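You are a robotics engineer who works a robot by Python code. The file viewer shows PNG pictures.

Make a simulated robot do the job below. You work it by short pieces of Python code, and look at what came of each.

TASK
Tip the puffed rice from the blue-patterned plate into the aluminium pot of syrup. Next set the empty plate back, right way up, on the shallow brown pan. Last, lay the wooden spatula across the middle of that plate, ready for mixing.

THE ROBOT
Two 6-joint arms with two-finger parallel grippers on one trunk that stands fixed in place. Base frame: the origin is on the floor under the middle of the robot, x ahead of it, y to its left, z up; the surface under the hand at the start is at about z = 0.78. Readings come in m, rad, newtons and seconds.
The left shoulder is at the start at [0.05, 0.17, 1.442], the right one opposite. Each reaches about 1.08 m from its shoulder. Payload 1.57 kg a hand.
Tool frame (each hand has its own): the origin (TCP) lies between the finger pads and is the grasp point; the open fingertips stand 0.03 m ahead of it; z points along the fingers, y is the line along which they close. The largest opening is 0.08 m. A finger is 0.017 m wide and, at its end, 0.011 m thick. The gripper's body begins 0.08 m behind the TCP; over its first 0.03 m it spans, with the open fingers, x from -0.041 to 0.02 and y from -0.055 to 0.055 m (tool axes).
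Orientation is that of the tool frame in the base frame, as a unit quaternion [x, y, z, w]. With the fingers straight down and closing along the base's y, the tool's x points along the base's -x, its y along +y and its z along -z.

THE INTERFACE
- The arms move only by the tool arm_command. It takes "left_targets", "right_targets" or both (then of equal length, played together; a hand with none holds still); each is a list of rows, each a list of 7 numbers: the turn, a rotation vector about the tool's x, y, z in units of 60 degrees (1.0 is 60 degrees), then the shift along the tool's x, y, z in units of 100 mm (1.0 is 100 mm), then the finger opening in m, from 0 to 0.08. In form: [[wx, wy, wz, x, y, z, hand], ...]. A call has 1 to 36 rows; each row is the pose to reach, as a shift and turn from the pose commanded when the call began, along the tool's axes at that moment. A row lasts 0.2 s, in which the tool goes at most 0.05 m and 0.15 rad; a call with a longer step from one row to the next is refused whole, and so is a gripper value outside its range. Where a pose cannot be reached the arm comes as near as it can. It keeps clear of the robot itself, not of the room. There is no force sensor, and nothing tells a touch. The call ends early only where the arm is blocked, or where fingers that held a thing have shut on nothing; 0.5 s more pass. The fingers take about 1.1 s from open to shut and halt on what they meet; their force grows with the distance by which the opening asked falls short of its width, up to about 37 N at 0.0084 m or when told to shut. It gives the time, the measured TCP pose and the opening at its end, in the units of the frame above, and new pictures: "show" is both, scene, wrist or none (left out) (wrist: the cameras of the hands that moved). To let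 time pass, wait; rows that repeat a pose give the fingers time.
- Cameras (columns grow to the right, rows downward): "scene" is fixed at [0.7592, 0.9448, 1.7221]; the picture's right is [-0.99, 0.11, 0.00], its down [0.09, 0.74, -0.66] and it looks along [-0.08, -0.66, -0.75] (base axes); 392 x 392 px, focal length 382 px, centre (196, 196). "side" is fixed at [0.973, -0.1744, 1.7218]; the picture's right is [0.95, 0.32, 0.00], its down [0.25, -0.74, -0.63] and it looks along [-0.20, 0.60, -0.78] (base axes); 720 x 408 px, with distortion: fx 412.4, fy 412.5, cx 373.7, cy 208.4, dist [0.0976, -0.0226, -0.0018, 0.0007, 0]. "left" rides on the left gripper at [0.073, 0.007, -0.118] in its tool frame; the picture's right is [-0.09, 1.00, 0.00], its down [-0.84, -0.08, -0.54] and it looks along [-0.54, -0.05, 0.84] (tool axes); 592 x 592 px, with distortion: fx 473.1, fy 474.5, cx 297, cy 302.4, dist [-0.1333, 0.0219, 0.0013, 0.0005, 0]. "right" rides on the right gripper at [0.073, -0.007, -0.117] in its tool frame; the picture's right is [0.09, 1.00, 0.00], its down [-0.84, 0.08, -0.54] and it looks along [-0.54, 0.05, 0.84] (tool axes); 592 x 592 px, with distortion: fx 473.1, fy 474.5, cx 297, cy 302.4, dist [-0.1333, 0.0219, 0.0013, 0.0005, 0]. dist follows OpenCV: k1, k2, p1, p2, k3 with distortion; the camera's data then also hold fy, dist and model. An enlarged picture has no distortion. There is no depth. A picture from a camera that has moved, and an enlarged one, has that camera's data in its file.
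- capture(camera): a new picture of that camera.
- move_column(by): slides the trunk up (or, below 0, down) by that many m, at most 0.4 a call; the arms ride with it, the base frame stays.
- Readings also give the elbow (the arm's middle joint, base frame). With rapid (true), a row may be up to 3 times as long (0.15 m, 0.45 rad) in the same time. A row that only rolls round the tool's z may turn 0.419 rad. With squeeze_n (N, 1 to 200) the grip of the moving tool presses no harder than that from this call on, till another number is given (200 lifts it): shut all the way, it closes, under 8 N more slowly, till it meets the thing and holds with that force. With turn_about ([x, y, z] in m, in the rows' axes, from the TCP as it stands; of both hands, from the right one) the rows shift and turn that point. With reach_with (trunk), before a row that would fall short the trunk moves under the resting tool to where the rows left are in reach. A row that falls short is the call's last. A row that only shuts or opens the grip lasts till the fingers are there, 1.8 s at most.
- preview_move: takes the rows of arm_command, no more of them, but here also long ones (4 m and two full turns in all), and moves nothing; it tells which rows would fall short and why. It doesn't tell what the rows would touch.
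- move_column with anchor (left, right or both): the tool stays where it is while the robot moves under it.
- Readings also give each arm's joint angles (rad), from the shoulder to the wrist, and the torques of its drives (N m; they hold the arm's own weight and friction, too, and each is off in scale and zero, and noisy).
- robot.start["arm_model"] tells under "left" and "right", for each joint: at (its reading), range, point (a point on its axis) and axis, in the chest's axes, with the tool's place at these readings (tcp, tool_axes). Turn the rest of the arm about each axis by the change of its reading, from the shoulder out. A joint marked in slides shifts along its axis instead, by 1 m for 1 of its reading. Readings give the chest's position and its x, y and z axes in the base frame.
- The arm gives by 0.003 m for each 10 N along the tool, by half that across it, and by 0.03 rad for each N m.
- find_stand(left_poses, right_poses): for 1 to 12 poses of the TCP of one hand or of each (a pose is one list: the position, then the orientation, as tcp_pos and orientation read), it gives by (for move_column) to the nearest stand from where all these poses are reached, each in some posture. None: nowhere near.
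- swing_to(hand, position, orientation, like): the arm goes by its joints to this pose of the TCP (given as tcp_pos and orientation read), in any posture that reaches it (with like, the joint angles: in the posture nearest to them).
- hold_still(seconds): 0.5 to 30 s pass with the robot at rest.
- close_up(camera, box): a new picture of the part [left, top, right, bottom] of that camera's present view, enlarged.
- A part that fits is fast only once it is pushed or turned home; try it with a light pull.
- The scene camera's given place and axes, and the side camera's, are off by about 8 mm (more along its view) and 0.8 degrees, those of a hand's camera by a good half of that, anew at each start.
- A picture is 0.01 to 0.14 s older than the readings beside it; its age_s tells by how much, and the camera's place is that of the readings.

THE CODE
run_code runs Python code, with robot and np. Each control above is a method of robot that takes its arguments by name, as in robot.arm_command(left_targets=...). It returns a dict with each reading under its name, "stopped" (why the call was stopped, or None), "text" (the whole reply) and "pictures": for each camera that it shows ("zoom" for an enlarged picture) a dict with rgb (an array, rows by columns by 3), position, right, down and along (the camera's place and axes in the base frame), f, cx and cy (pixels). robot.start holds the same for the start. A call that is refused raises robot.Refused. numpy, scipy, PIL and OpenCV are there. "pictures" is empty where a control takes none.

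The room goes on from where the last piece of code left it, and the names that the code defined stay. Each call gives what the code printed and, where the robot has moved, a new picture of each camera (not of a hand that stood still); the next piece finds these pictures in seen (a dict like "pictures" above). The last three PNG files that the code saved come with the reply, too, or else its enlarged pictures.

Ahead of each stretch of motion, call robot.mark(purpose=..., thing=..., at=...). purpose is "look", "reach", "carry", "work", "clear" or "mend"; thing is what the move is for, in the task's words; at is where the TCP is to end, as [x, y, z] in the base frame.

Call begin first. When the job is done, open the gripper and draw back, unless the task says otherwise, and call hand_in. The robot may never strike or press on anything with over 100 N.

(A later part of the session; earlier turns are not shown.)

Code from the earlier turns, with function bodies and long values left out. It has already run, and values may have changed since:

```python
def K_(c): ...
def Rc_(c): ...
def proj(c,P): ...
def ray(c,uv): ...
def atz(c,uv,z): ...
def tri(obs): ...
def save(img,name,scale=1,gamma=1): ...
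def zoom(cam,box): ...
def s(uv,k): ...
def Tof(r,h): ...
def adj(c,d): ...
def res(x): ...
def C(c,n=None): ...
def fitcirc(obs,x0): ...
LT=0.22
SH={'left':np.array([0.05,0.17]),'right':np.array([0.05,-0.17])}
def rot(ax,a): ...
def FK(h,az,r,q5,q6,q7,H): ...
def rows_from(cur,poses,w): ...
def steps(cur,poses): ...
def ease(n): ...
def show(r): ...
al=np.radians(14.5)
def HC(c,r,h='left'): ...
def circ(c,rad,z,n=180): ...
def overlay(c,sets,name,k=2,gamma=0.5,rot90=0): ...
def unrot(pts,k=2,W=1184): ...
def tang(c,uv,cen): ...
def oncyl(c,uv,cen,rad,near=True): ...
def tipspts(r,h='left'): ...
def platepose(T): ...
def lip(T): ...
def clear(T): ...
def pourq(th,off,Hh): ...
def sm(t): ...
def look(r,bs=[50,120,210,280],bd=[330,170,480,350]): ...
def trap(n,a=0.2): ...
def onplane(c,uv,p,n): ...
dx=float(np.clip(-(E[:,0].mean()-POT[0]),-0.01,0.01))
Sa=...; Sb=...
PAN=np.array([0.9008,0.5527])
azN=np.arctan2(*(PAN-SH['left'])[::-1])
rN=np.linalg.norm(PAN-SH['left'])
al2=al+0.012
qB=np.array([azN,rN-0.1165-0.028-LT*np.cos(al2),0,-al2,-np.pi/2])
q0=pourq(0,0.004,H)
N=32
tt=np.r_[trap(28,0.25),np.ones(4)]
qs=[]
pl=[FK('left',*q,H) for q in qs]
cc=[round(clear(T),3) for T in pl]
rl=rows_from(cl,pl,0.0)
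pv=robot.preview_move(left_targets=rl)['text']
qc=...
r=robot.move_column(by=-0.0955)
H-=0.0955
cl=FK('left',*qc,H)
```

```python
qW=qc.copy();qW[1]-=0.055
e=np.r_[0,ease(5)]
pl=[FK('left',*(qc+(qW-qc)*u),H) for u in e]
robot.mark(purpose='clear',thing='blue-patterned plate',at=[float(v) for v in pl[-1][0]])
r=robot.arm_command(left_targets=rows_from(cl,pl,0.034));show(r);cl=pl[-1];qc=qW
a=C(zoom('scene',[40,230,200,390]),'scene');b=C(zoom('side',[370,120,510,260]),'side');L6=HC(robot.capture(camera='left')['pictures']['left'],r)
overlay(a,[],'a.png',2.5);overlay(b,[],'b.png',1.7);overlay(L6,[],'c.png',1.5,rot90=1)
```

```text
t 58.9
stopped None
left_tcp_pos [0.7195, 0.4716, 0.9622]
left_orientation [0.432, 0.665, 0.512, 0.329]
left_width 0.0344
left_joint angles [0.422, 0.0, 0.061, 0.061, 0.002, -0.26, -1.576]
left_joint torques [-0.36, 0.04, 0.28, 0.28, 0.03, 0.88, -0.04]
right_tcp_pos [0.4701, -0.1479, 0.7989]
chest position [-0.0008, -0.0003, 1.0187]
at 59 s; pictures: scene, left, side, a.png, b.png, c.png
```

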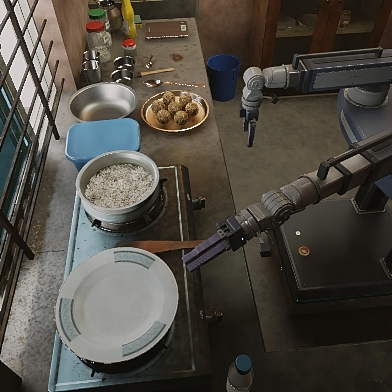

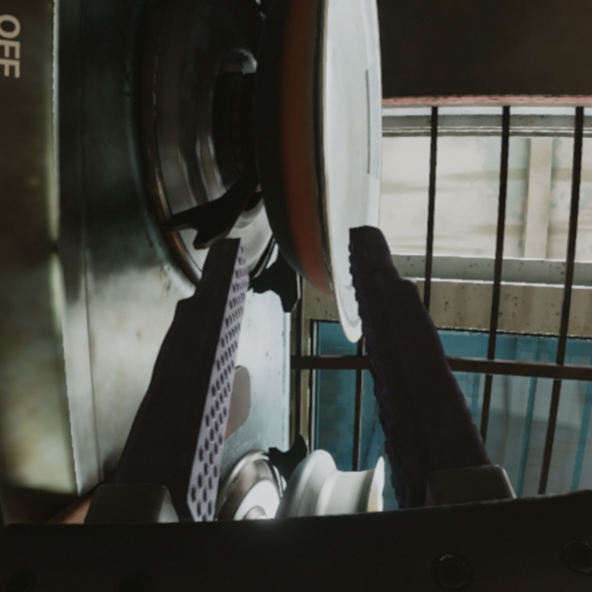

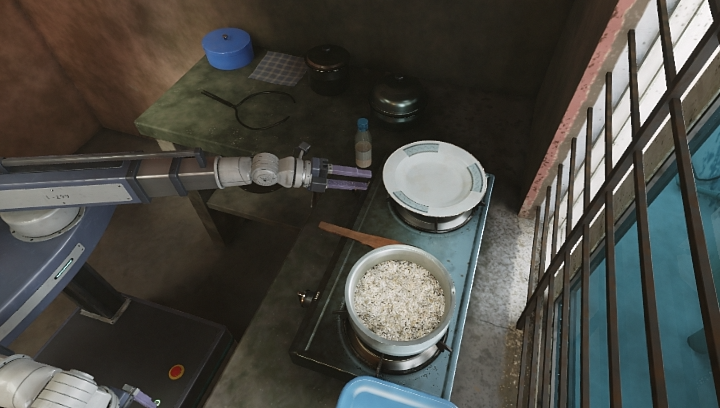

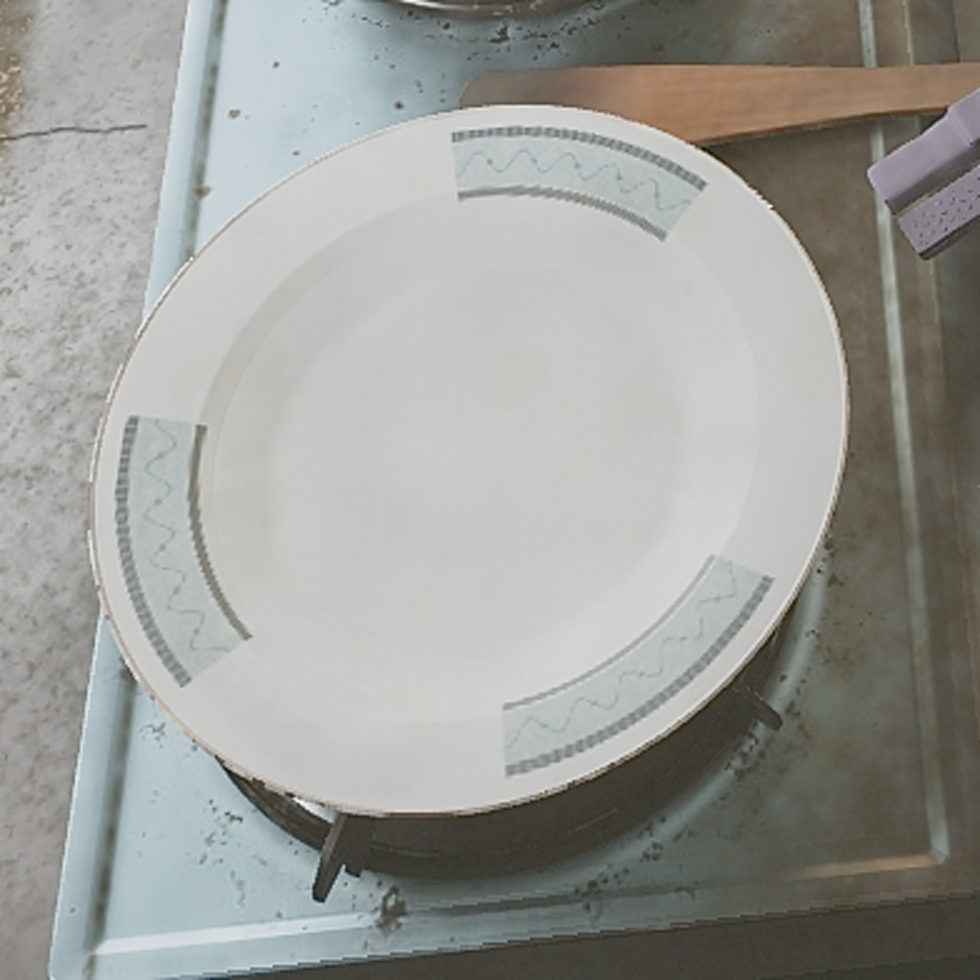

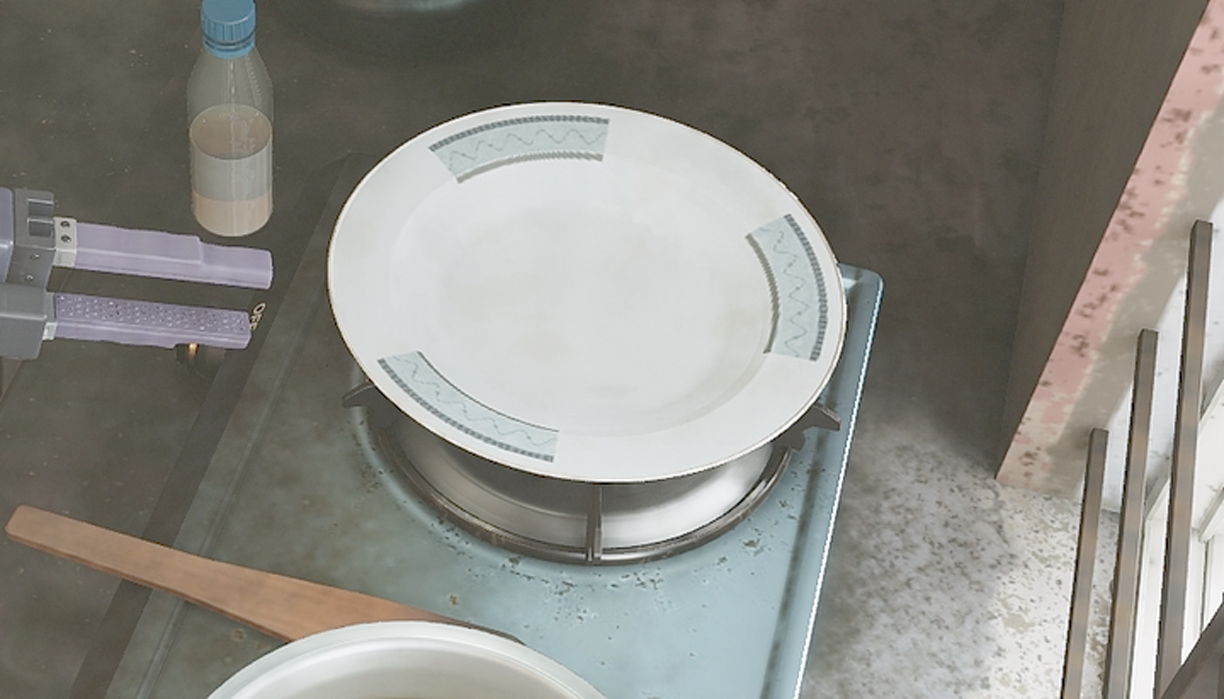

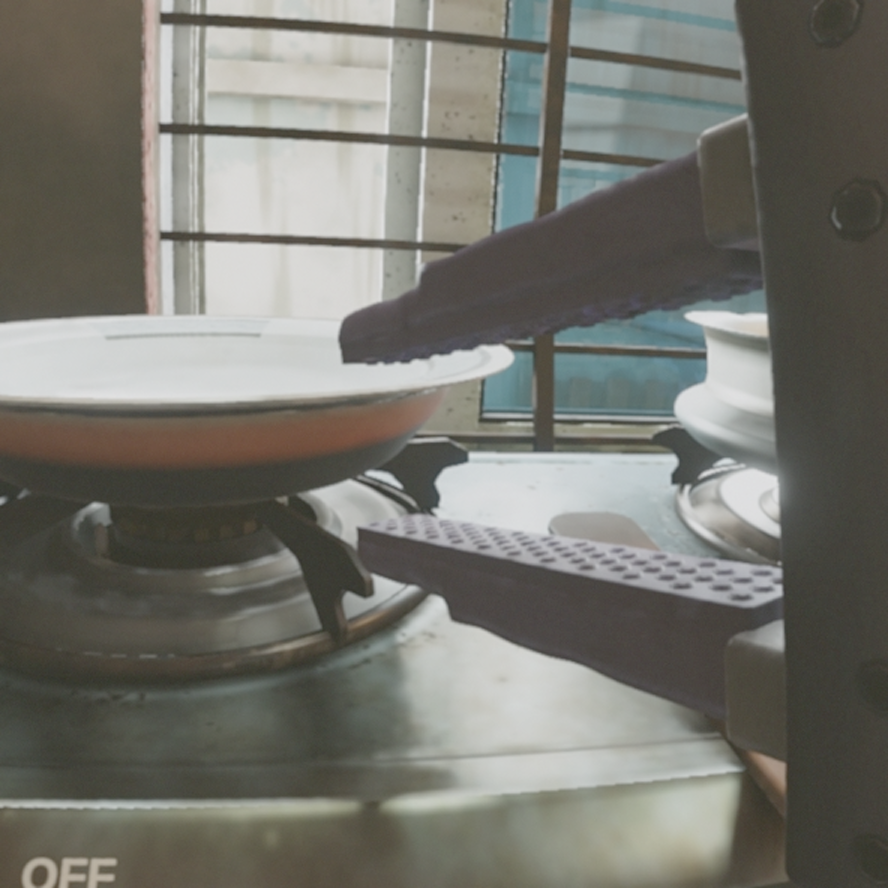

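```python
pp=[((452,133),(553,462)),((707,184),(376,361)),((774,578),(429,148)),((506,777),(609,118)),((130,416),(818,361)),((182,688),(790,214))]
Q=np.array([tri([(a,s(u,2.5)),(b,s(v,1.7))])[0] for u,v in pp]);print(Q,Q.mean(0))
pf=fitcirc([(a,s([(520,104),(849,400),(790,612),(620,768),(410,817),(200,748),(90,520),(190,258),(340,150)],2.5)),(b,s([(560,101),(328,265),(848,312),(600,483)],1.7))],[0.9,0.55,0.96,0.13]);print(pf)
print('bevel low',atz(Sa,s([(860,465),(875,555)],3),0.85),atz(Sb,s([(485,297),(437,394)],2),0.85))
print('bevel top',atz(Sa,s([(790,470),(797,560)],3),0.866),atz(Sb,s([(558,318),(510,420)],2),0.866))
print('handle edge',tri([(Sa,s((1000,521),3)),(Sb,s((300,243),2))]), atz(Sa,s([(1000,522),(1000,535)],3),0.874))
print(onplane(Sa,s([(1000,522),(1000,535)],3),np.array([0.67,0.3815,0]),np.array([0,1.,0])))
SG=np.array([0.692,0.3714]);hd=np.radians(-1.8)
HS=1.1135
azS=np.arctan2(*(SG-SH['left'])[::-1]);rS=np.linalg.norm(SG-SH['left'])
qS=np.array([azS,rS,0,-np.pi/2,-(azS-hd)])
N=22;qs=[]
rt0=qc[1]+0.249*np.cos(qc[3])
for i in range(1,N+1):
    u=trap(N,0.3)[i-1];v=sm(i/17)
    q6=qc[3]+(qS[3]-qc[3])*u
    qs.append(np.array([qc[0]+(azS-qc[0])*v,rt0+(rS-rt0)*v-0.249*np.cos(q6),0,q6,qc[4]+(qS[4]-qc[4])*v]))
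c0=FK('left',*qc,HS);pl=[FK('left',*q,HS) for q in qs];print(steps(c0,pl))
for T,q in zip(pl,qs):print(T[0]+0.029*T[1][:,2],q)
```

```text
[[0.9077 0.4292 0.9569]
 [0.8115 0.4622 0.9581]
 [0.7941 0.6153 0.9576]
 [0.8802 0.6701 0.956 ]
 [1.0153 0.5333 0.9541]
 [0.9855 0.6308 0.9534]] [0.8991 0.5568 0.956 ]
(array([0.8947, 0.55  , 0.9568, 0.1305]), np.float64(0.0014676113999428086))
bevel low [[0.7065 0.3407 0.85  ]
 [0.7052 0.3718 0.85  ]] [[0.7073 0.3977 0.85  ]
 [0.7067 0.3705 0.85  ]]
bevel top [[0.7274 0.3514 0.866 ]
 [0.728  0.3817 0.866 ]] [[0.7289 0.3868 0.866 ]
 [0.7286 0.3591 0.866 ]]
handle edge (array([0.6722, 0.3814, 0.8759]), [np.float64(0.000817938470286685), np.float64(0.00081793847028681)]) [[0.6712 0.3802 0.874 ]
 [0.6717 0.3844 0.874 ]]
[[0.6714 0.3815 0.876 ]
 [0.6713 0.3815 0.8695]]
(np.float64(0.018290967566206108), 0.1328316003454328)
[0.7439 0.4812 1.0467] [ 0.4215  0.5206  0.     -0.2715 -1.5585]
[0.7427 0.4778 1.0421] [ 0.4182  0.5195  0.     -0.2907 -1.5235]
[0.7407 0.4726 1.0345] [ 0.4129  0.518   0.     -0.3228 -1.469 ]
[0.7381 0.4659 1.024 ] [ 0.4061  0.5166  0.     -0.3677 -1.3978]
[0.7349 0.4579 1.0107] [ 0.3979  0.5161  0.     -0.4254 -1.3131]
[0.7312 0.449  0.995 ] [ 0.3888  0.5171  0.     -0.4959 -1.2178]
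[0.727  0.4395 0.9772] [ 0.3789  0.5203  0.     -0.5793 -1.1149]
[0.7226 0.4298 0.9601] [ 0.3686  0.5249  0.     -0.664  -1.0075]
[0.718 0.42  0.944] [ 0.3581  0.5308  0.     -0.7486 -0.8987]
[0.7133 0.4105 0.9292] [ 0.3478  0.5381  0.     -0.8333 -0.7913]
[0.7087 0.4014 0.9157] [ 0.3379  0.5469  0.     -0.9179 -0.6884]
[0.7043 0.3932 0.9036] [ 0.3288  0.5573  0.     -1.0026 -0.5931]
[0.7003 0.386  0.893 ] [ 0.3206  0.5695  0.     -1.0872 -0.5084]
[0.6969 0.3799 0.884 ] [ 0.3138  0.5834  0.     -1.1719 -0.4372]
[0.6943 0.3753 0.8767] [ 0.3085  0.5993  0.     -1.2566 -0.3827]
[0.6926 0.3724 0.8711] [ 0.3052  0.6168  0.     -1.3399 -0.3477]
[0.692  0.3714 0.8677] [ 0.304   0.6331  0.     -1.4105 -0.3354]
[0.692  0.3714 0.8658] [ 0.304   0.6473  0.     -1.4682 -0.3354]
[0.692  0.3714 0.8649] [ 0.304   0.6585  0.     -1.5131 -0.3354]
[0.692  0.3714 0.8646] [ 0.304   0.6665  0.     -1.5451 -0.3354]
[0.692  0.3714 0.8645] [ 0.304   0.6713  0.     -1.5644 -0.3354]
[0.692  0.3714 0.8645] [ 0.304   0.6728  0.     -1.5708 -0.3354]
at 59 s; pictures: none, as the robot has not moved
```

```python
PC2=np.array([0.8947,0.550]);HS=1.116
N=24;qs=[];U=trap(N,0.35)**1.35;Vv=np.r_[trap(15,0.3),np.ones(N-15)]
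for i in range(1,N+1):
    u=U[i-1];v=Vv[i-1]
    q6=qc[3]+(qS[3]-qc[3])*u
    qs.append(np.array([qc[0]+(azS-qc[0])*v,rt0+(rS-rt0)*v-0.249*np.cos(q6),0,q6,qc[4]+(qS[4]-qc[4])*v]))
c0=FK('left',*qc,HS);pl=[FK('left',*q,HS) for q in qs];st=steps(c0,pl);print(st)
tp=np.array([T[0]+0.029*T[1][:,2] for T in pl]);print(tp)
ok=all(abs(t[1]-SG[1])<0.002 for t in tp if t[2]<0.905) and st[1]<0.149
rl=rows_from(c0,pl,0.034+0.012*Vv);pv=robot.preview_move(left_targets=rl)['text'];print(pv,ok)
if ok and 'every row' in pv:
    robot.mark(purpose='reach',thing='wooden spatula',at=[float(v) for v in pl[-1][0]])
    r=robot.move_column(by=float(HS-H));H=HS;show(r)
    r=robot.arm_command(left_targets=rl);show(r);cl=pl[-1];qc=qs[-1];print(cl[0])
    a=C(zoom('scene',[165,205,235,275]),'scene');b=C(zoom('side',[300,200,380,250]),'side');L7=HC(robot.capture(camera='left')['pictures']['left'],r)
    overlay(a,[(tipspts(r),(255,0,0))],'a.png',2);overlay(b,[(tipspts(r),(255,0,0))],'b.png',1.5);overlay(L7,[],'c.png',1.5)
```

```text
(np.float64(0.017731375986825136), 0.13774328187654852)
[[0.7439 0.4811 1.0506]
 [0.7425 0.4774 1.0497]
 [0.7402 0.4712 1.0475]
 [0.7368 0.4626 1.0436]
 [0.7323 0.4516 1.0377]
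 [0.7276 0.4408 1.0296]
 [0.7228 0.4301 1.0189]
 [0.7178 0.4196 1.0056]
 [0.7127 0.4092 0.9898]
 [0.7074 0.399  0.9736]
 [0.702  0.3889 0.9573]
 [0.6977 0.3812 0.9414]
 [0.6945 0.3757 0.926 ]
 [0.6926 0.3725 0.9117]
 [0.692  0.3714 0.8988]
 [0.692  0.3714 0.8877]
 [0.692  0.3714 0.8795]
 [0.692  0.3714 0.8739]
 [0.692  0.3714 0.8704]
 [0.692  0.3714 0.8684]
 [0.692  0.3714 0.8674]
 [0.692  0.3714 0.8671]
 [0.692  0.3714 0.867 ]
 [0.692  0.3714 0.867 ]]
every row is in reach True
t 60.5
stopped None
left_tcp_pos [0.7196, 0.4705, 1.0573]
left_orientation [0.431, 0.666, 0.512, 0.331]
left_width 0.0344
left_joint angles [0.424, 0.0, 0.061, 0.061, 0.009, -0.262, -1.581]
left_joint torques [0.4, 0.05, -0.27, -0.33, 0.08, 1.0, -0.06]
right_tcp_pos [0.4711, -0.1499, 0.8937]
chest position [0.0009, 0.001, 1.1153]
t 65.7
stopped None
left_tcp_pos [0.6939, 0.3721, 0.8943]
left_orientation [0.015, 1.0, 0.001, 0.003]
left_width 0.0454
left_joint angles [0.304, 0.0, 0.136, 0.136, 0.0, -1.564, -0.335]
left_joint torques [0.21, 0.05, -0.09, -0.19, 0.03, 0.01, 0.0]
right_tcp_pos [0.4698, -0.1491, 0.895]
chest position [0.001, 0.001, 1.1157]
[0.692  0.3714 0.896 ]
at 66 s; pictures: scene, right, left, side, a.png, b.png, c.png
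```

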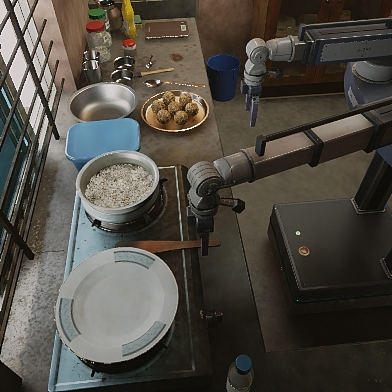

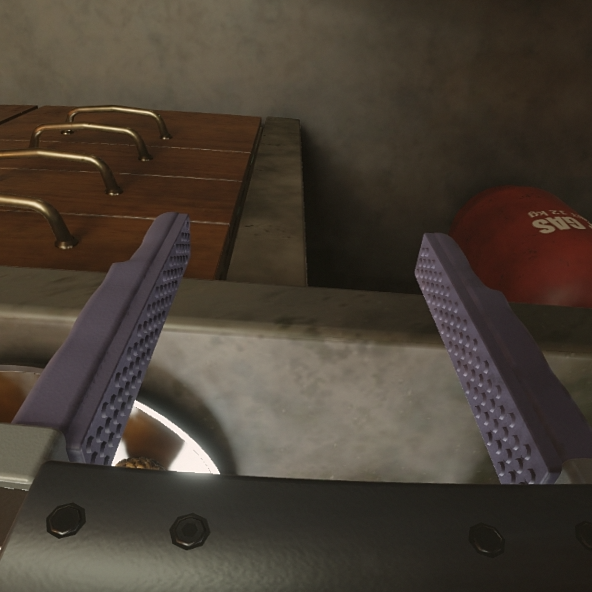

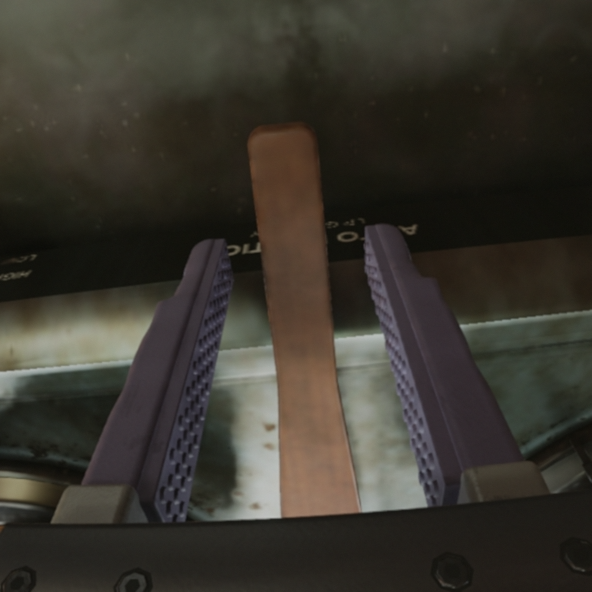

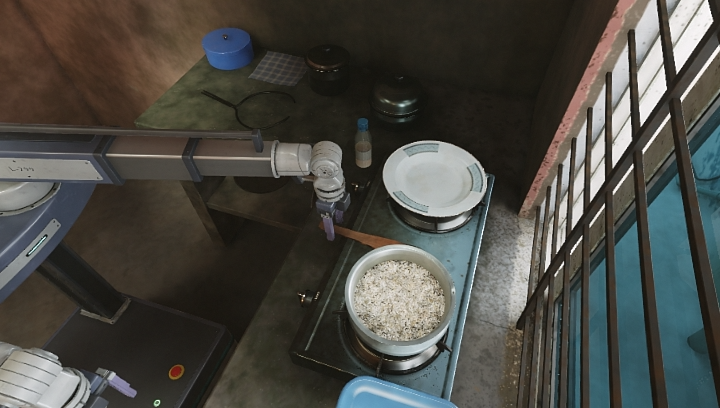

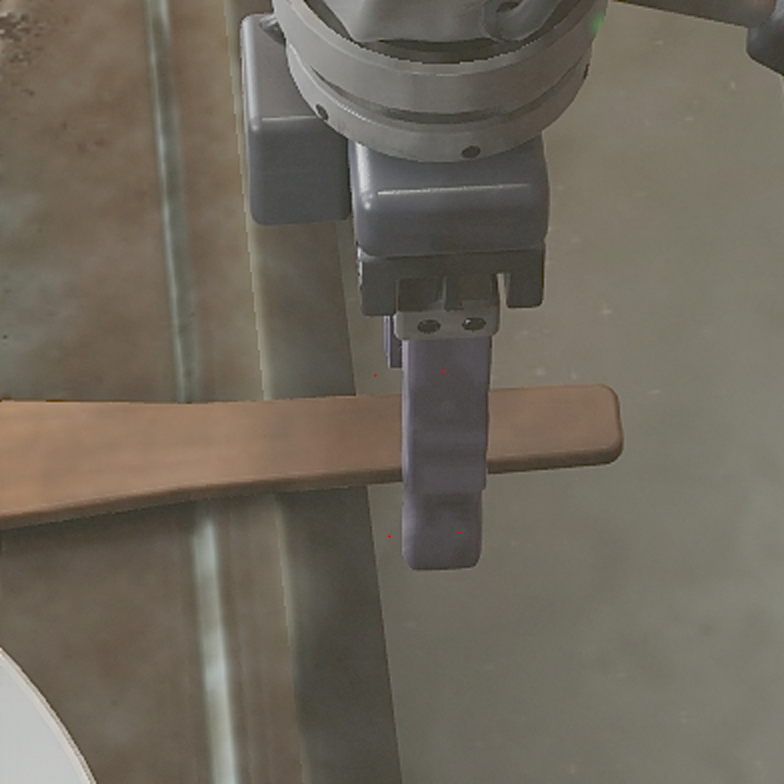

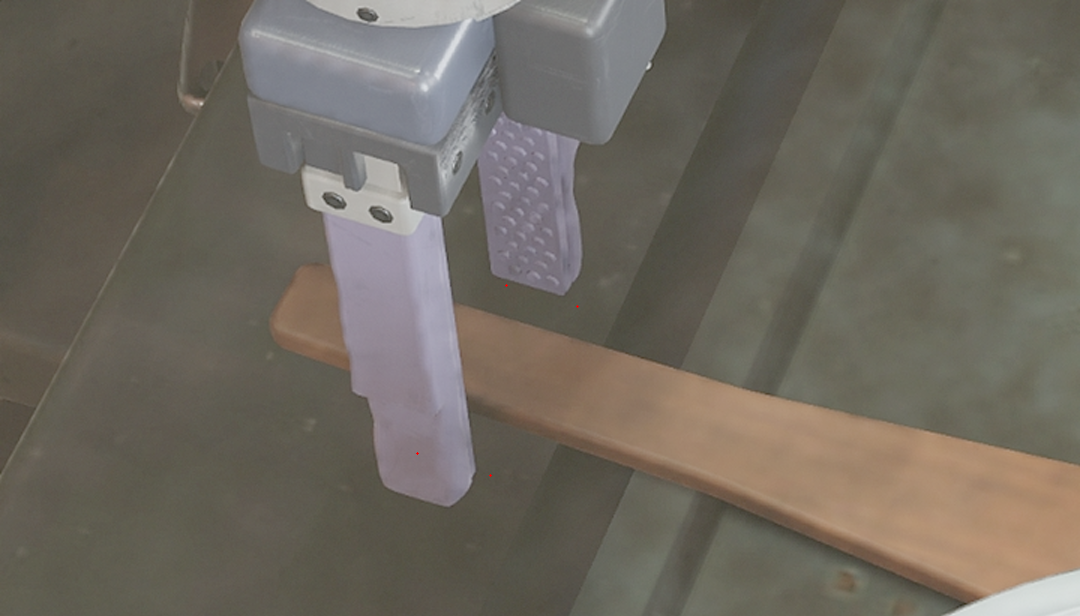

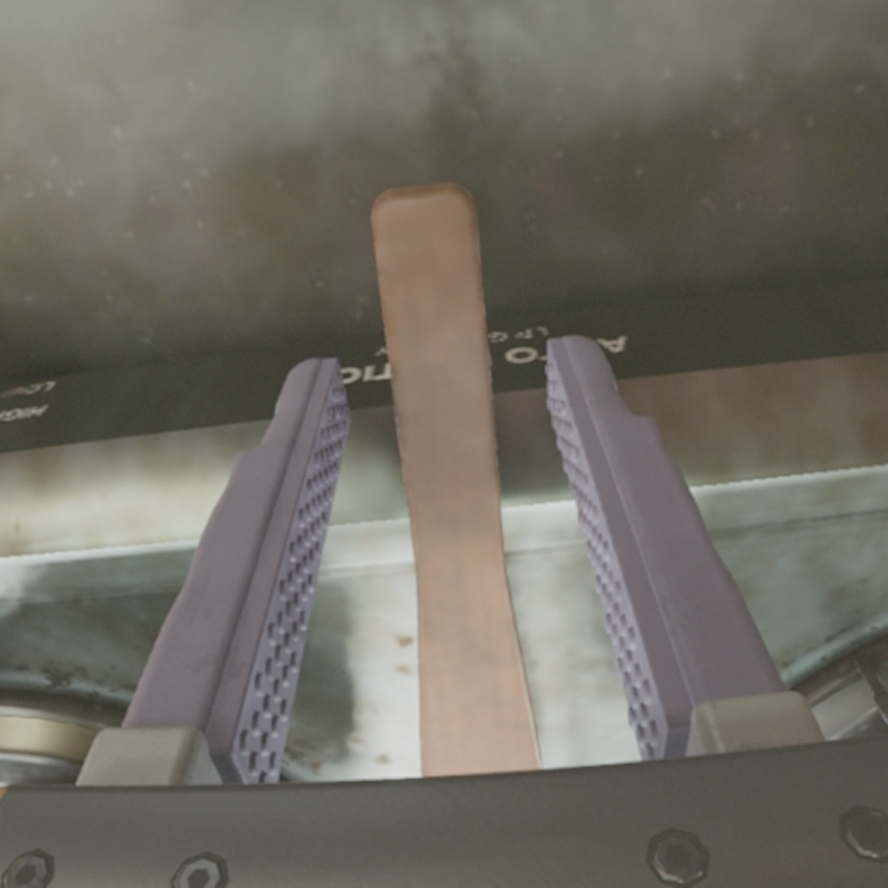

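```python
t1=onplane(b,s([(494,275),(564,295)],1.5),np.array([0,0.3721+0.0237,0]),np.array([0,1.,0]))
t2=onplane(a,s([(390,366)],2),np.array([0,0.3721-0.0237,0]),np.array([0,1.,0]));print(t1,t2)
tz=(t1[:,2].mean()+t2[0,2])/2;print(tz)
if tz<0.869:
    r=robot.arm_command(left_targets=[[0,0,0,0,0,0,0.0]]);show(r);r_8=r
    L8=HC(robot.capture(camera='left')['pictures']['left'],r)
    if 0.014<r['left_width']<0.025:
        robot.mark(purpose='carry',thing='wooden spatula',at=[0.803,0.527,0.985])
        r=robot.move_column(by=0.125);H+=0.125;show(r);cl=FK('left',*qc,H);r_9=r
        SPo=np.array([[0.6464,0.3631,0.874],[0.6469,0.3816,0.874],[0.746,0.3577,0.873],[0.7469,0.3814,0.873],[0.8367,0.3471,0.872],[0.8346,0.3871,0.872],[0.9225,0.362,0.868]])
        a=C(zoom('scene',[90,180,240,330]),'scene');b=C(zoom('side',[295,175,445,265]),'side');L9=HC(robot.capture(camera='left')['pictures']['left'],r)
        overlay(a,[(SPo+[0,0,0.125],(0,255,0))],'a.png',2.5);overlay(b,[(SPo+[0,0,0.125],(0,255,0))],'b.png',2)
        save(np.hstack([L8['rgb'],L9['rgb']]),'c.png',1,0.6)
```

```text
[[0.6839 0.3958 0.867 ]
 [0.6995 0.3958 0.8666]] [[0.6978 0.3484 0.8677]]
0.8672816761535843
t 66.8
stopped None
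left_tcp_pos [0.6937, 0.3721, 0.8943]
left_orientation [0.015, 1.0, 0.001, 0.003]
left_width 0.0208
left_joint angles [0.305, 0.0, 0.136, 0.136, 0.0, -1.564, -0.335]
left_joint torques [0.38, 0.05, 0.16, 0.13, 0.01, -0.04, -0.01]
right_tcp_pos [0.4698, -0.1491, 0.895]
chest position [0.001, 0.0009, 1.1157]
t 68.8
stopped None
left_tcp_pos [0.6925, 0.3719, 1.0189]
left_orientation [0.015, 1.0, 0.001, 0.002]
left_width 0.0208
left_joint angles [0.305, 0.0, 0.136, 0.136, 0.0, -1.566, -0.335]
left_joint torques [0.33, 0.04, 0.12, 0.13, 0.11, 0.0, -0.04]
right_tcp_pos [0.4696, -0.1495, 1.0202]
chest position [0.0007, 0.0017, 1.2401]
at 69 s; pictures: scene, right, left, side, a.png, b.png, c.png
```

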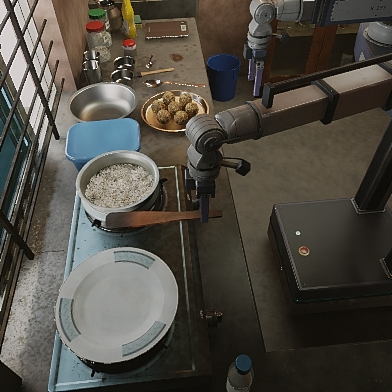

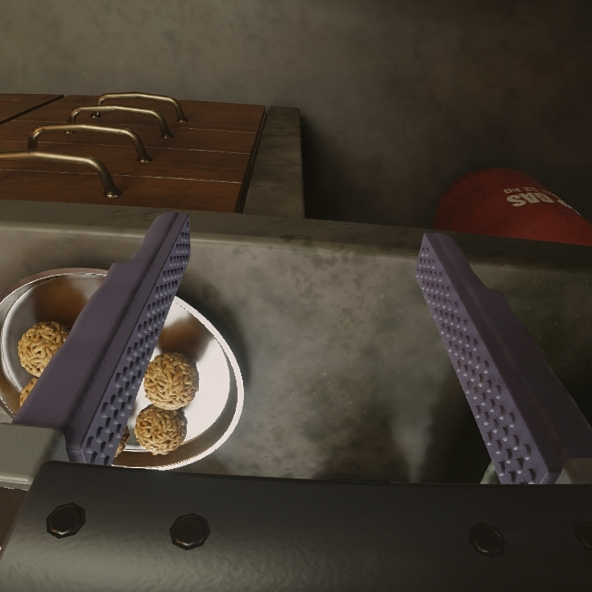

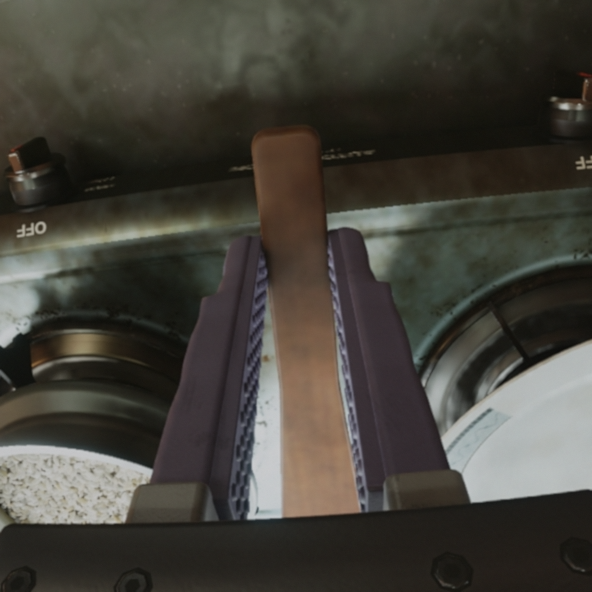

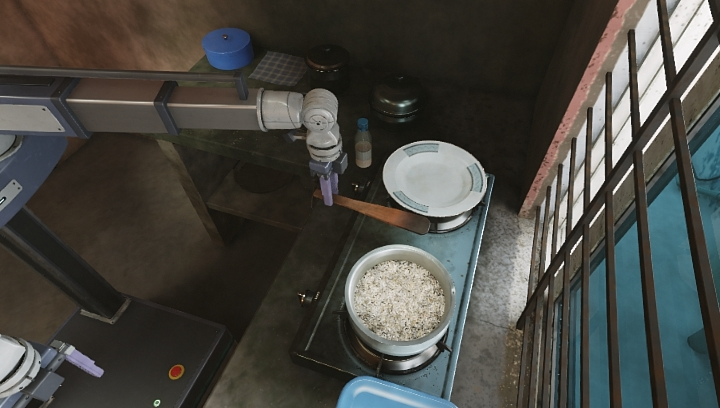

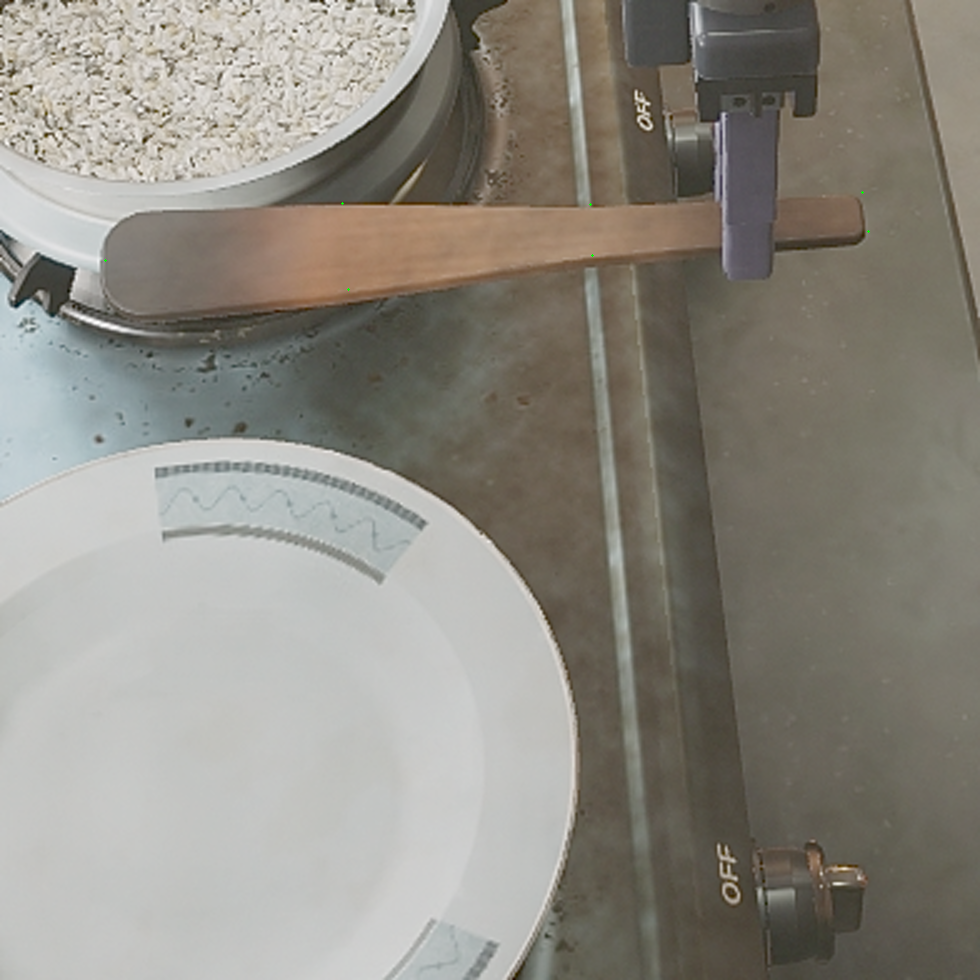

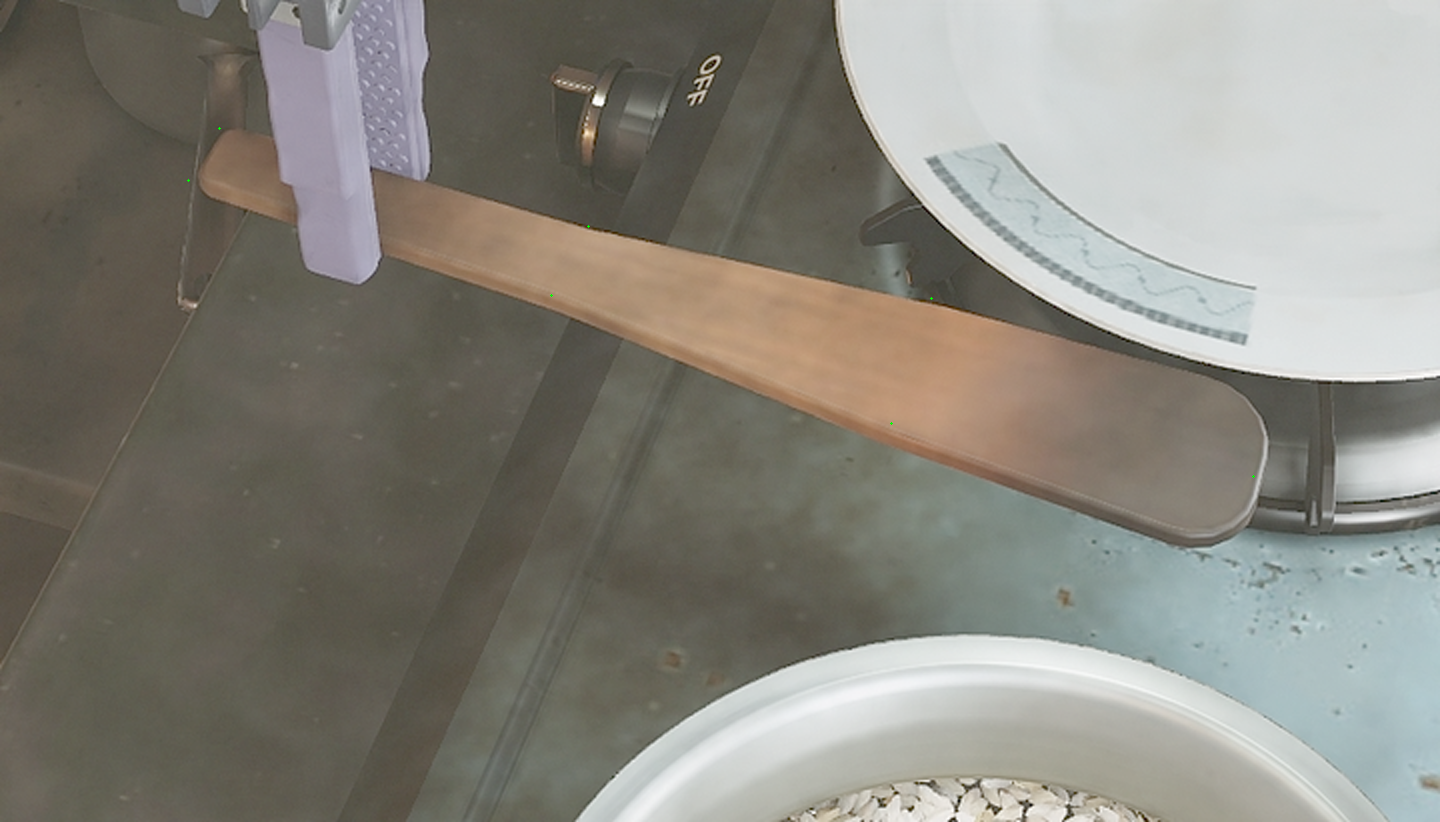

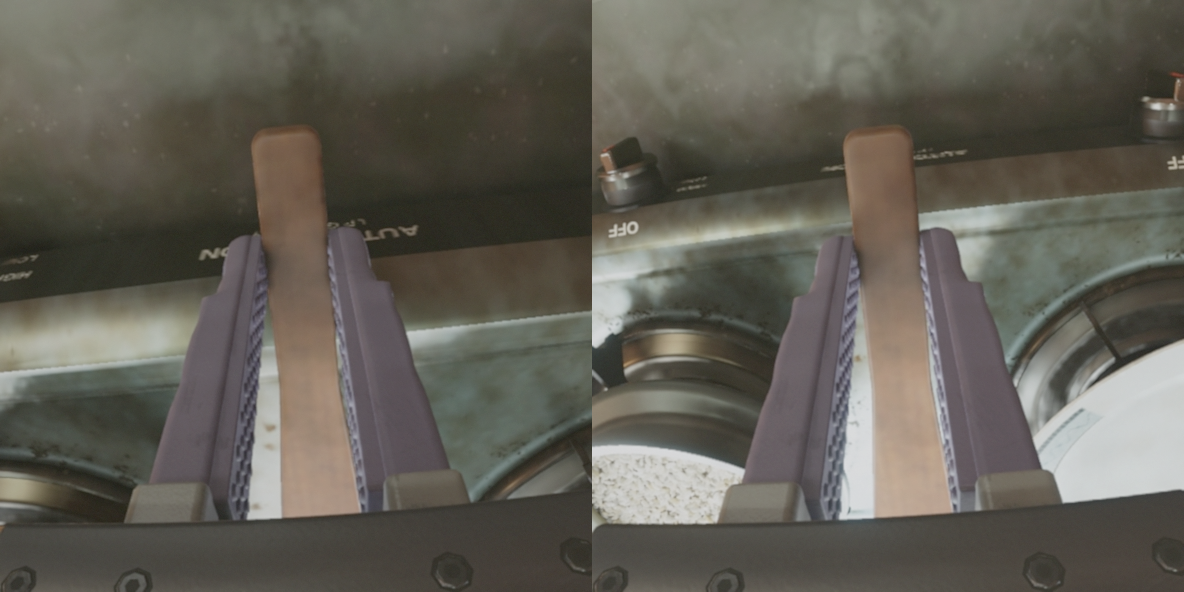

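```python
e1,d1=tri([(a,s((862,215),2.5)),(b,s((209,153),2))]);e2,d2=tri([(a,s((103,258),2.5)),(b,s((1263,462),2))]);print(e1,d1,e2,d2,np.linalg.norm(e2-e1))
mid=(e1+e2)/2;sh=np.r_[PC2-mid[:2],0];print(sh)
pl=[(cl[0]+sh*u,cl[1]) for u in ease(11)];print(steps(cl,pl))
rl=rows_from(cl,pl,0.0);pv=robot.preview_move(left_targets=rl)['text'];print(pv)
if 'every row' in pv and min(e1[2],e2[2])>0.985:
    robot.mark(purpose='carry',thing='wooden spatula across the middle of the plate',at=[float(v) for v in pl[-1][0]-[0,0,0.031]])
    r=robot.arm_command(left_targets=rl);show(r);cl=pl[-1];print(cl[0])
    a=C(zoom('scene',[35,225,200,390]),'scene');b=C(zoom('side',[360,125,520,225]),'side')
    overlay(a,[([e1+sh,e2+sh],(0,255,0))],'a.png',2.5);overlay(b,[([e1+sh,e2+sh],(0,255,0))],'b.png',2)
```

```text
[0.6478 0.3735 0.9986] [np.float64(0.00013092736293072088), np.float64(0.00013092736293080786)] [0.9232 0.3639 0.9968] [np.float64(0.0007794125910368336), np.float64(0.000779412591036937)] 0.2756396126082351
[0.1092 0.1813 0.    ]
(np.float64(0.028783953396830157), 0.0)
every row is in reach
t 71.3
stopped None
left_tcp_pos [0.8006, 0.5555, 1.0195]
left_orientation [0.015, 1.0, 0.001, 0.002]
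left_width 0.0208
left_joint angles [0.473, 0.0, 0.222, 0.222, 0.002, -1.566, -0.504]
left_joint torques [-0.65, 0.04, 0.46, 0.46, -0.03, 0.12, 0.05]
right_tcp_pos [0.4697, -0.1491, 1.0203]
chest position [0.0007, 0.0021, 1.2402]
[0.8012 0.5527 1.021 ]
at 71 s; pictures: scene, left, side, a.png, b.png
```

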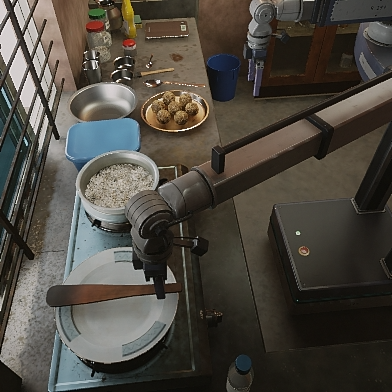

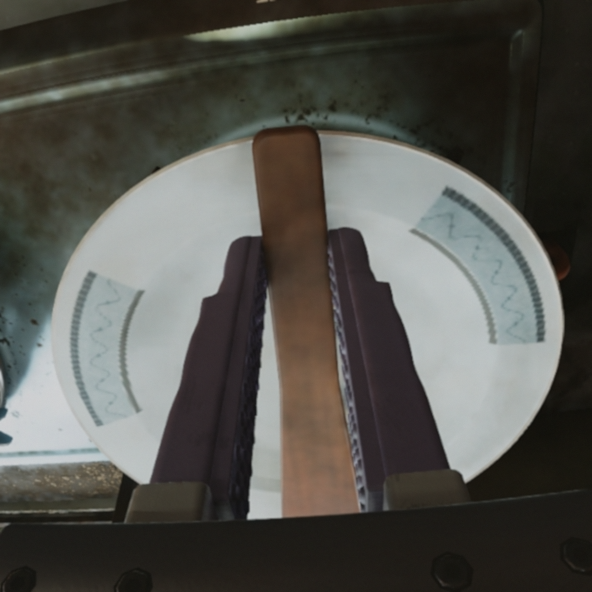

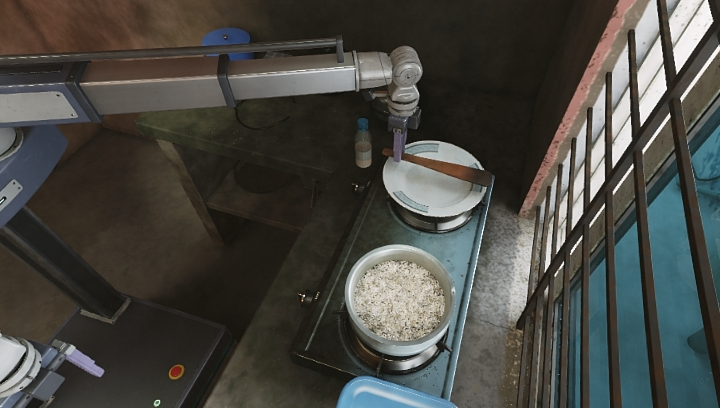

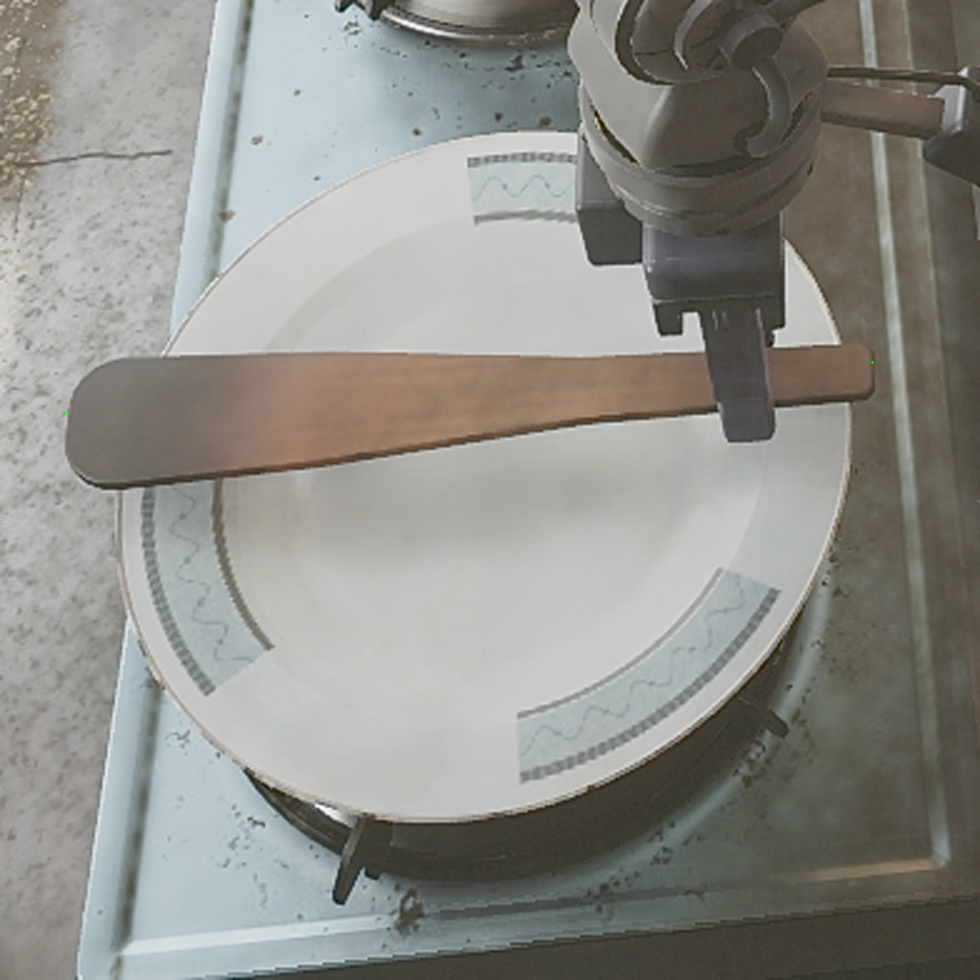

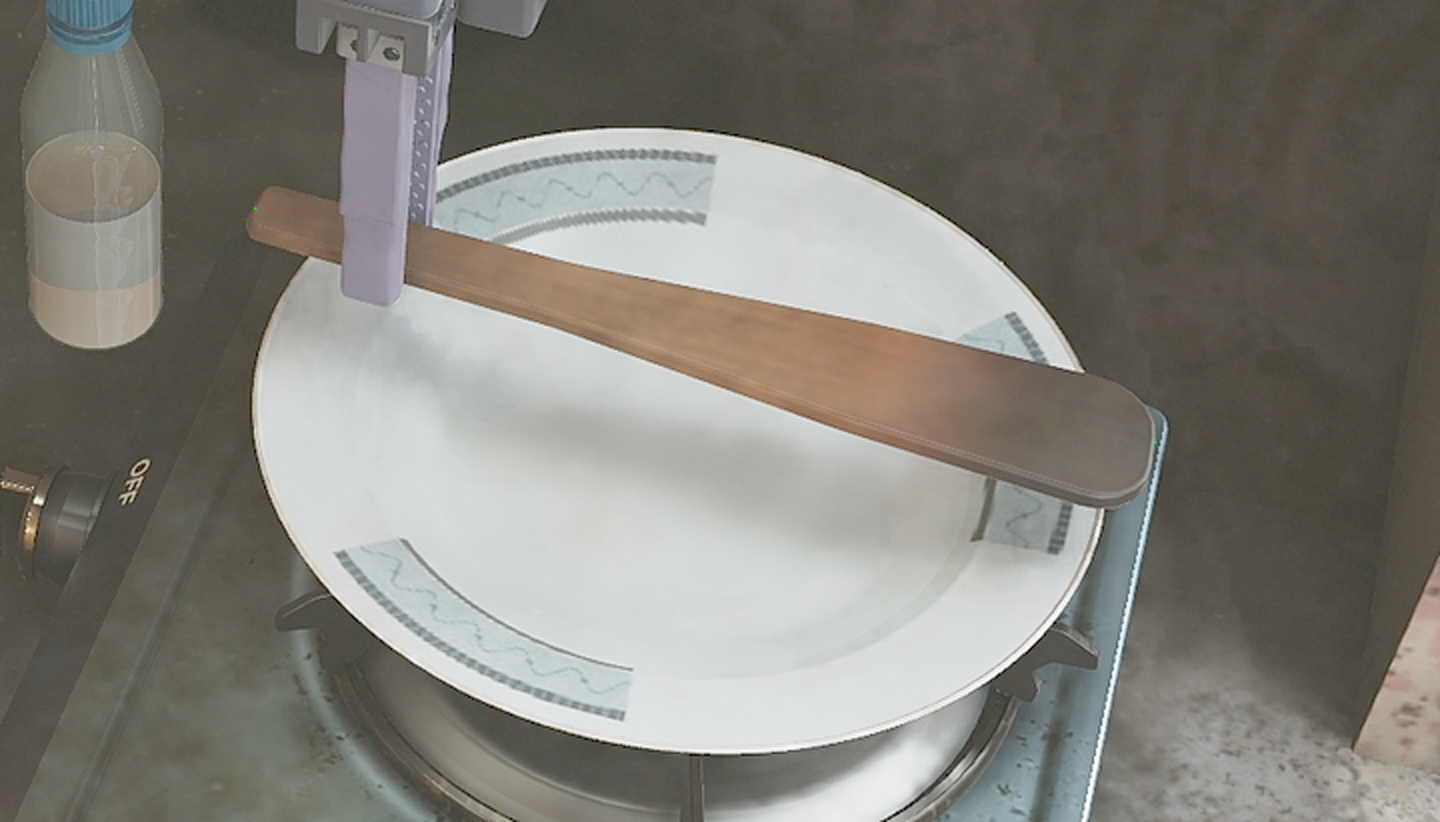

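```python
r=robot.move_column(by=-0.0305);H-=0.0305;show(r);cl=(cl[0]-[0,0,0.0305],cl[1])
a=C(zoom('scene',[35,225,200,390]),'scene');b=C(zoom('side',[360,125,520,225]),'side');b2=C(zoom('side',[370,145,430,185]),'side')
overlay(a,[],'a.png',2.5);overlay(b,[],'b.png',2);overlay(b2,[],'c.png',1.5)
```

```text
t 72.3
stopped None
left_tcp_pos [0.8008, 0.5559, 0.9878]
left_orientation [0.015, 1.0, 0.0, 0.001]
left_width 0.0208
left_joint angles [0.475, 0.0, 0.222, 0.222, 0.002, -1.567, -0.504]
left_joint torques [-0.29, 0.04, 0.61, 0.68, 0.16, 0.13, -0.02]
right_tcp_pos [0.4699, -0.1494, 0.9895]
chest position [-0.0004, 0.0004, 1.2103]
at 72 s; pictures: scene, right, left, side, a.png, b.png, c.png
```

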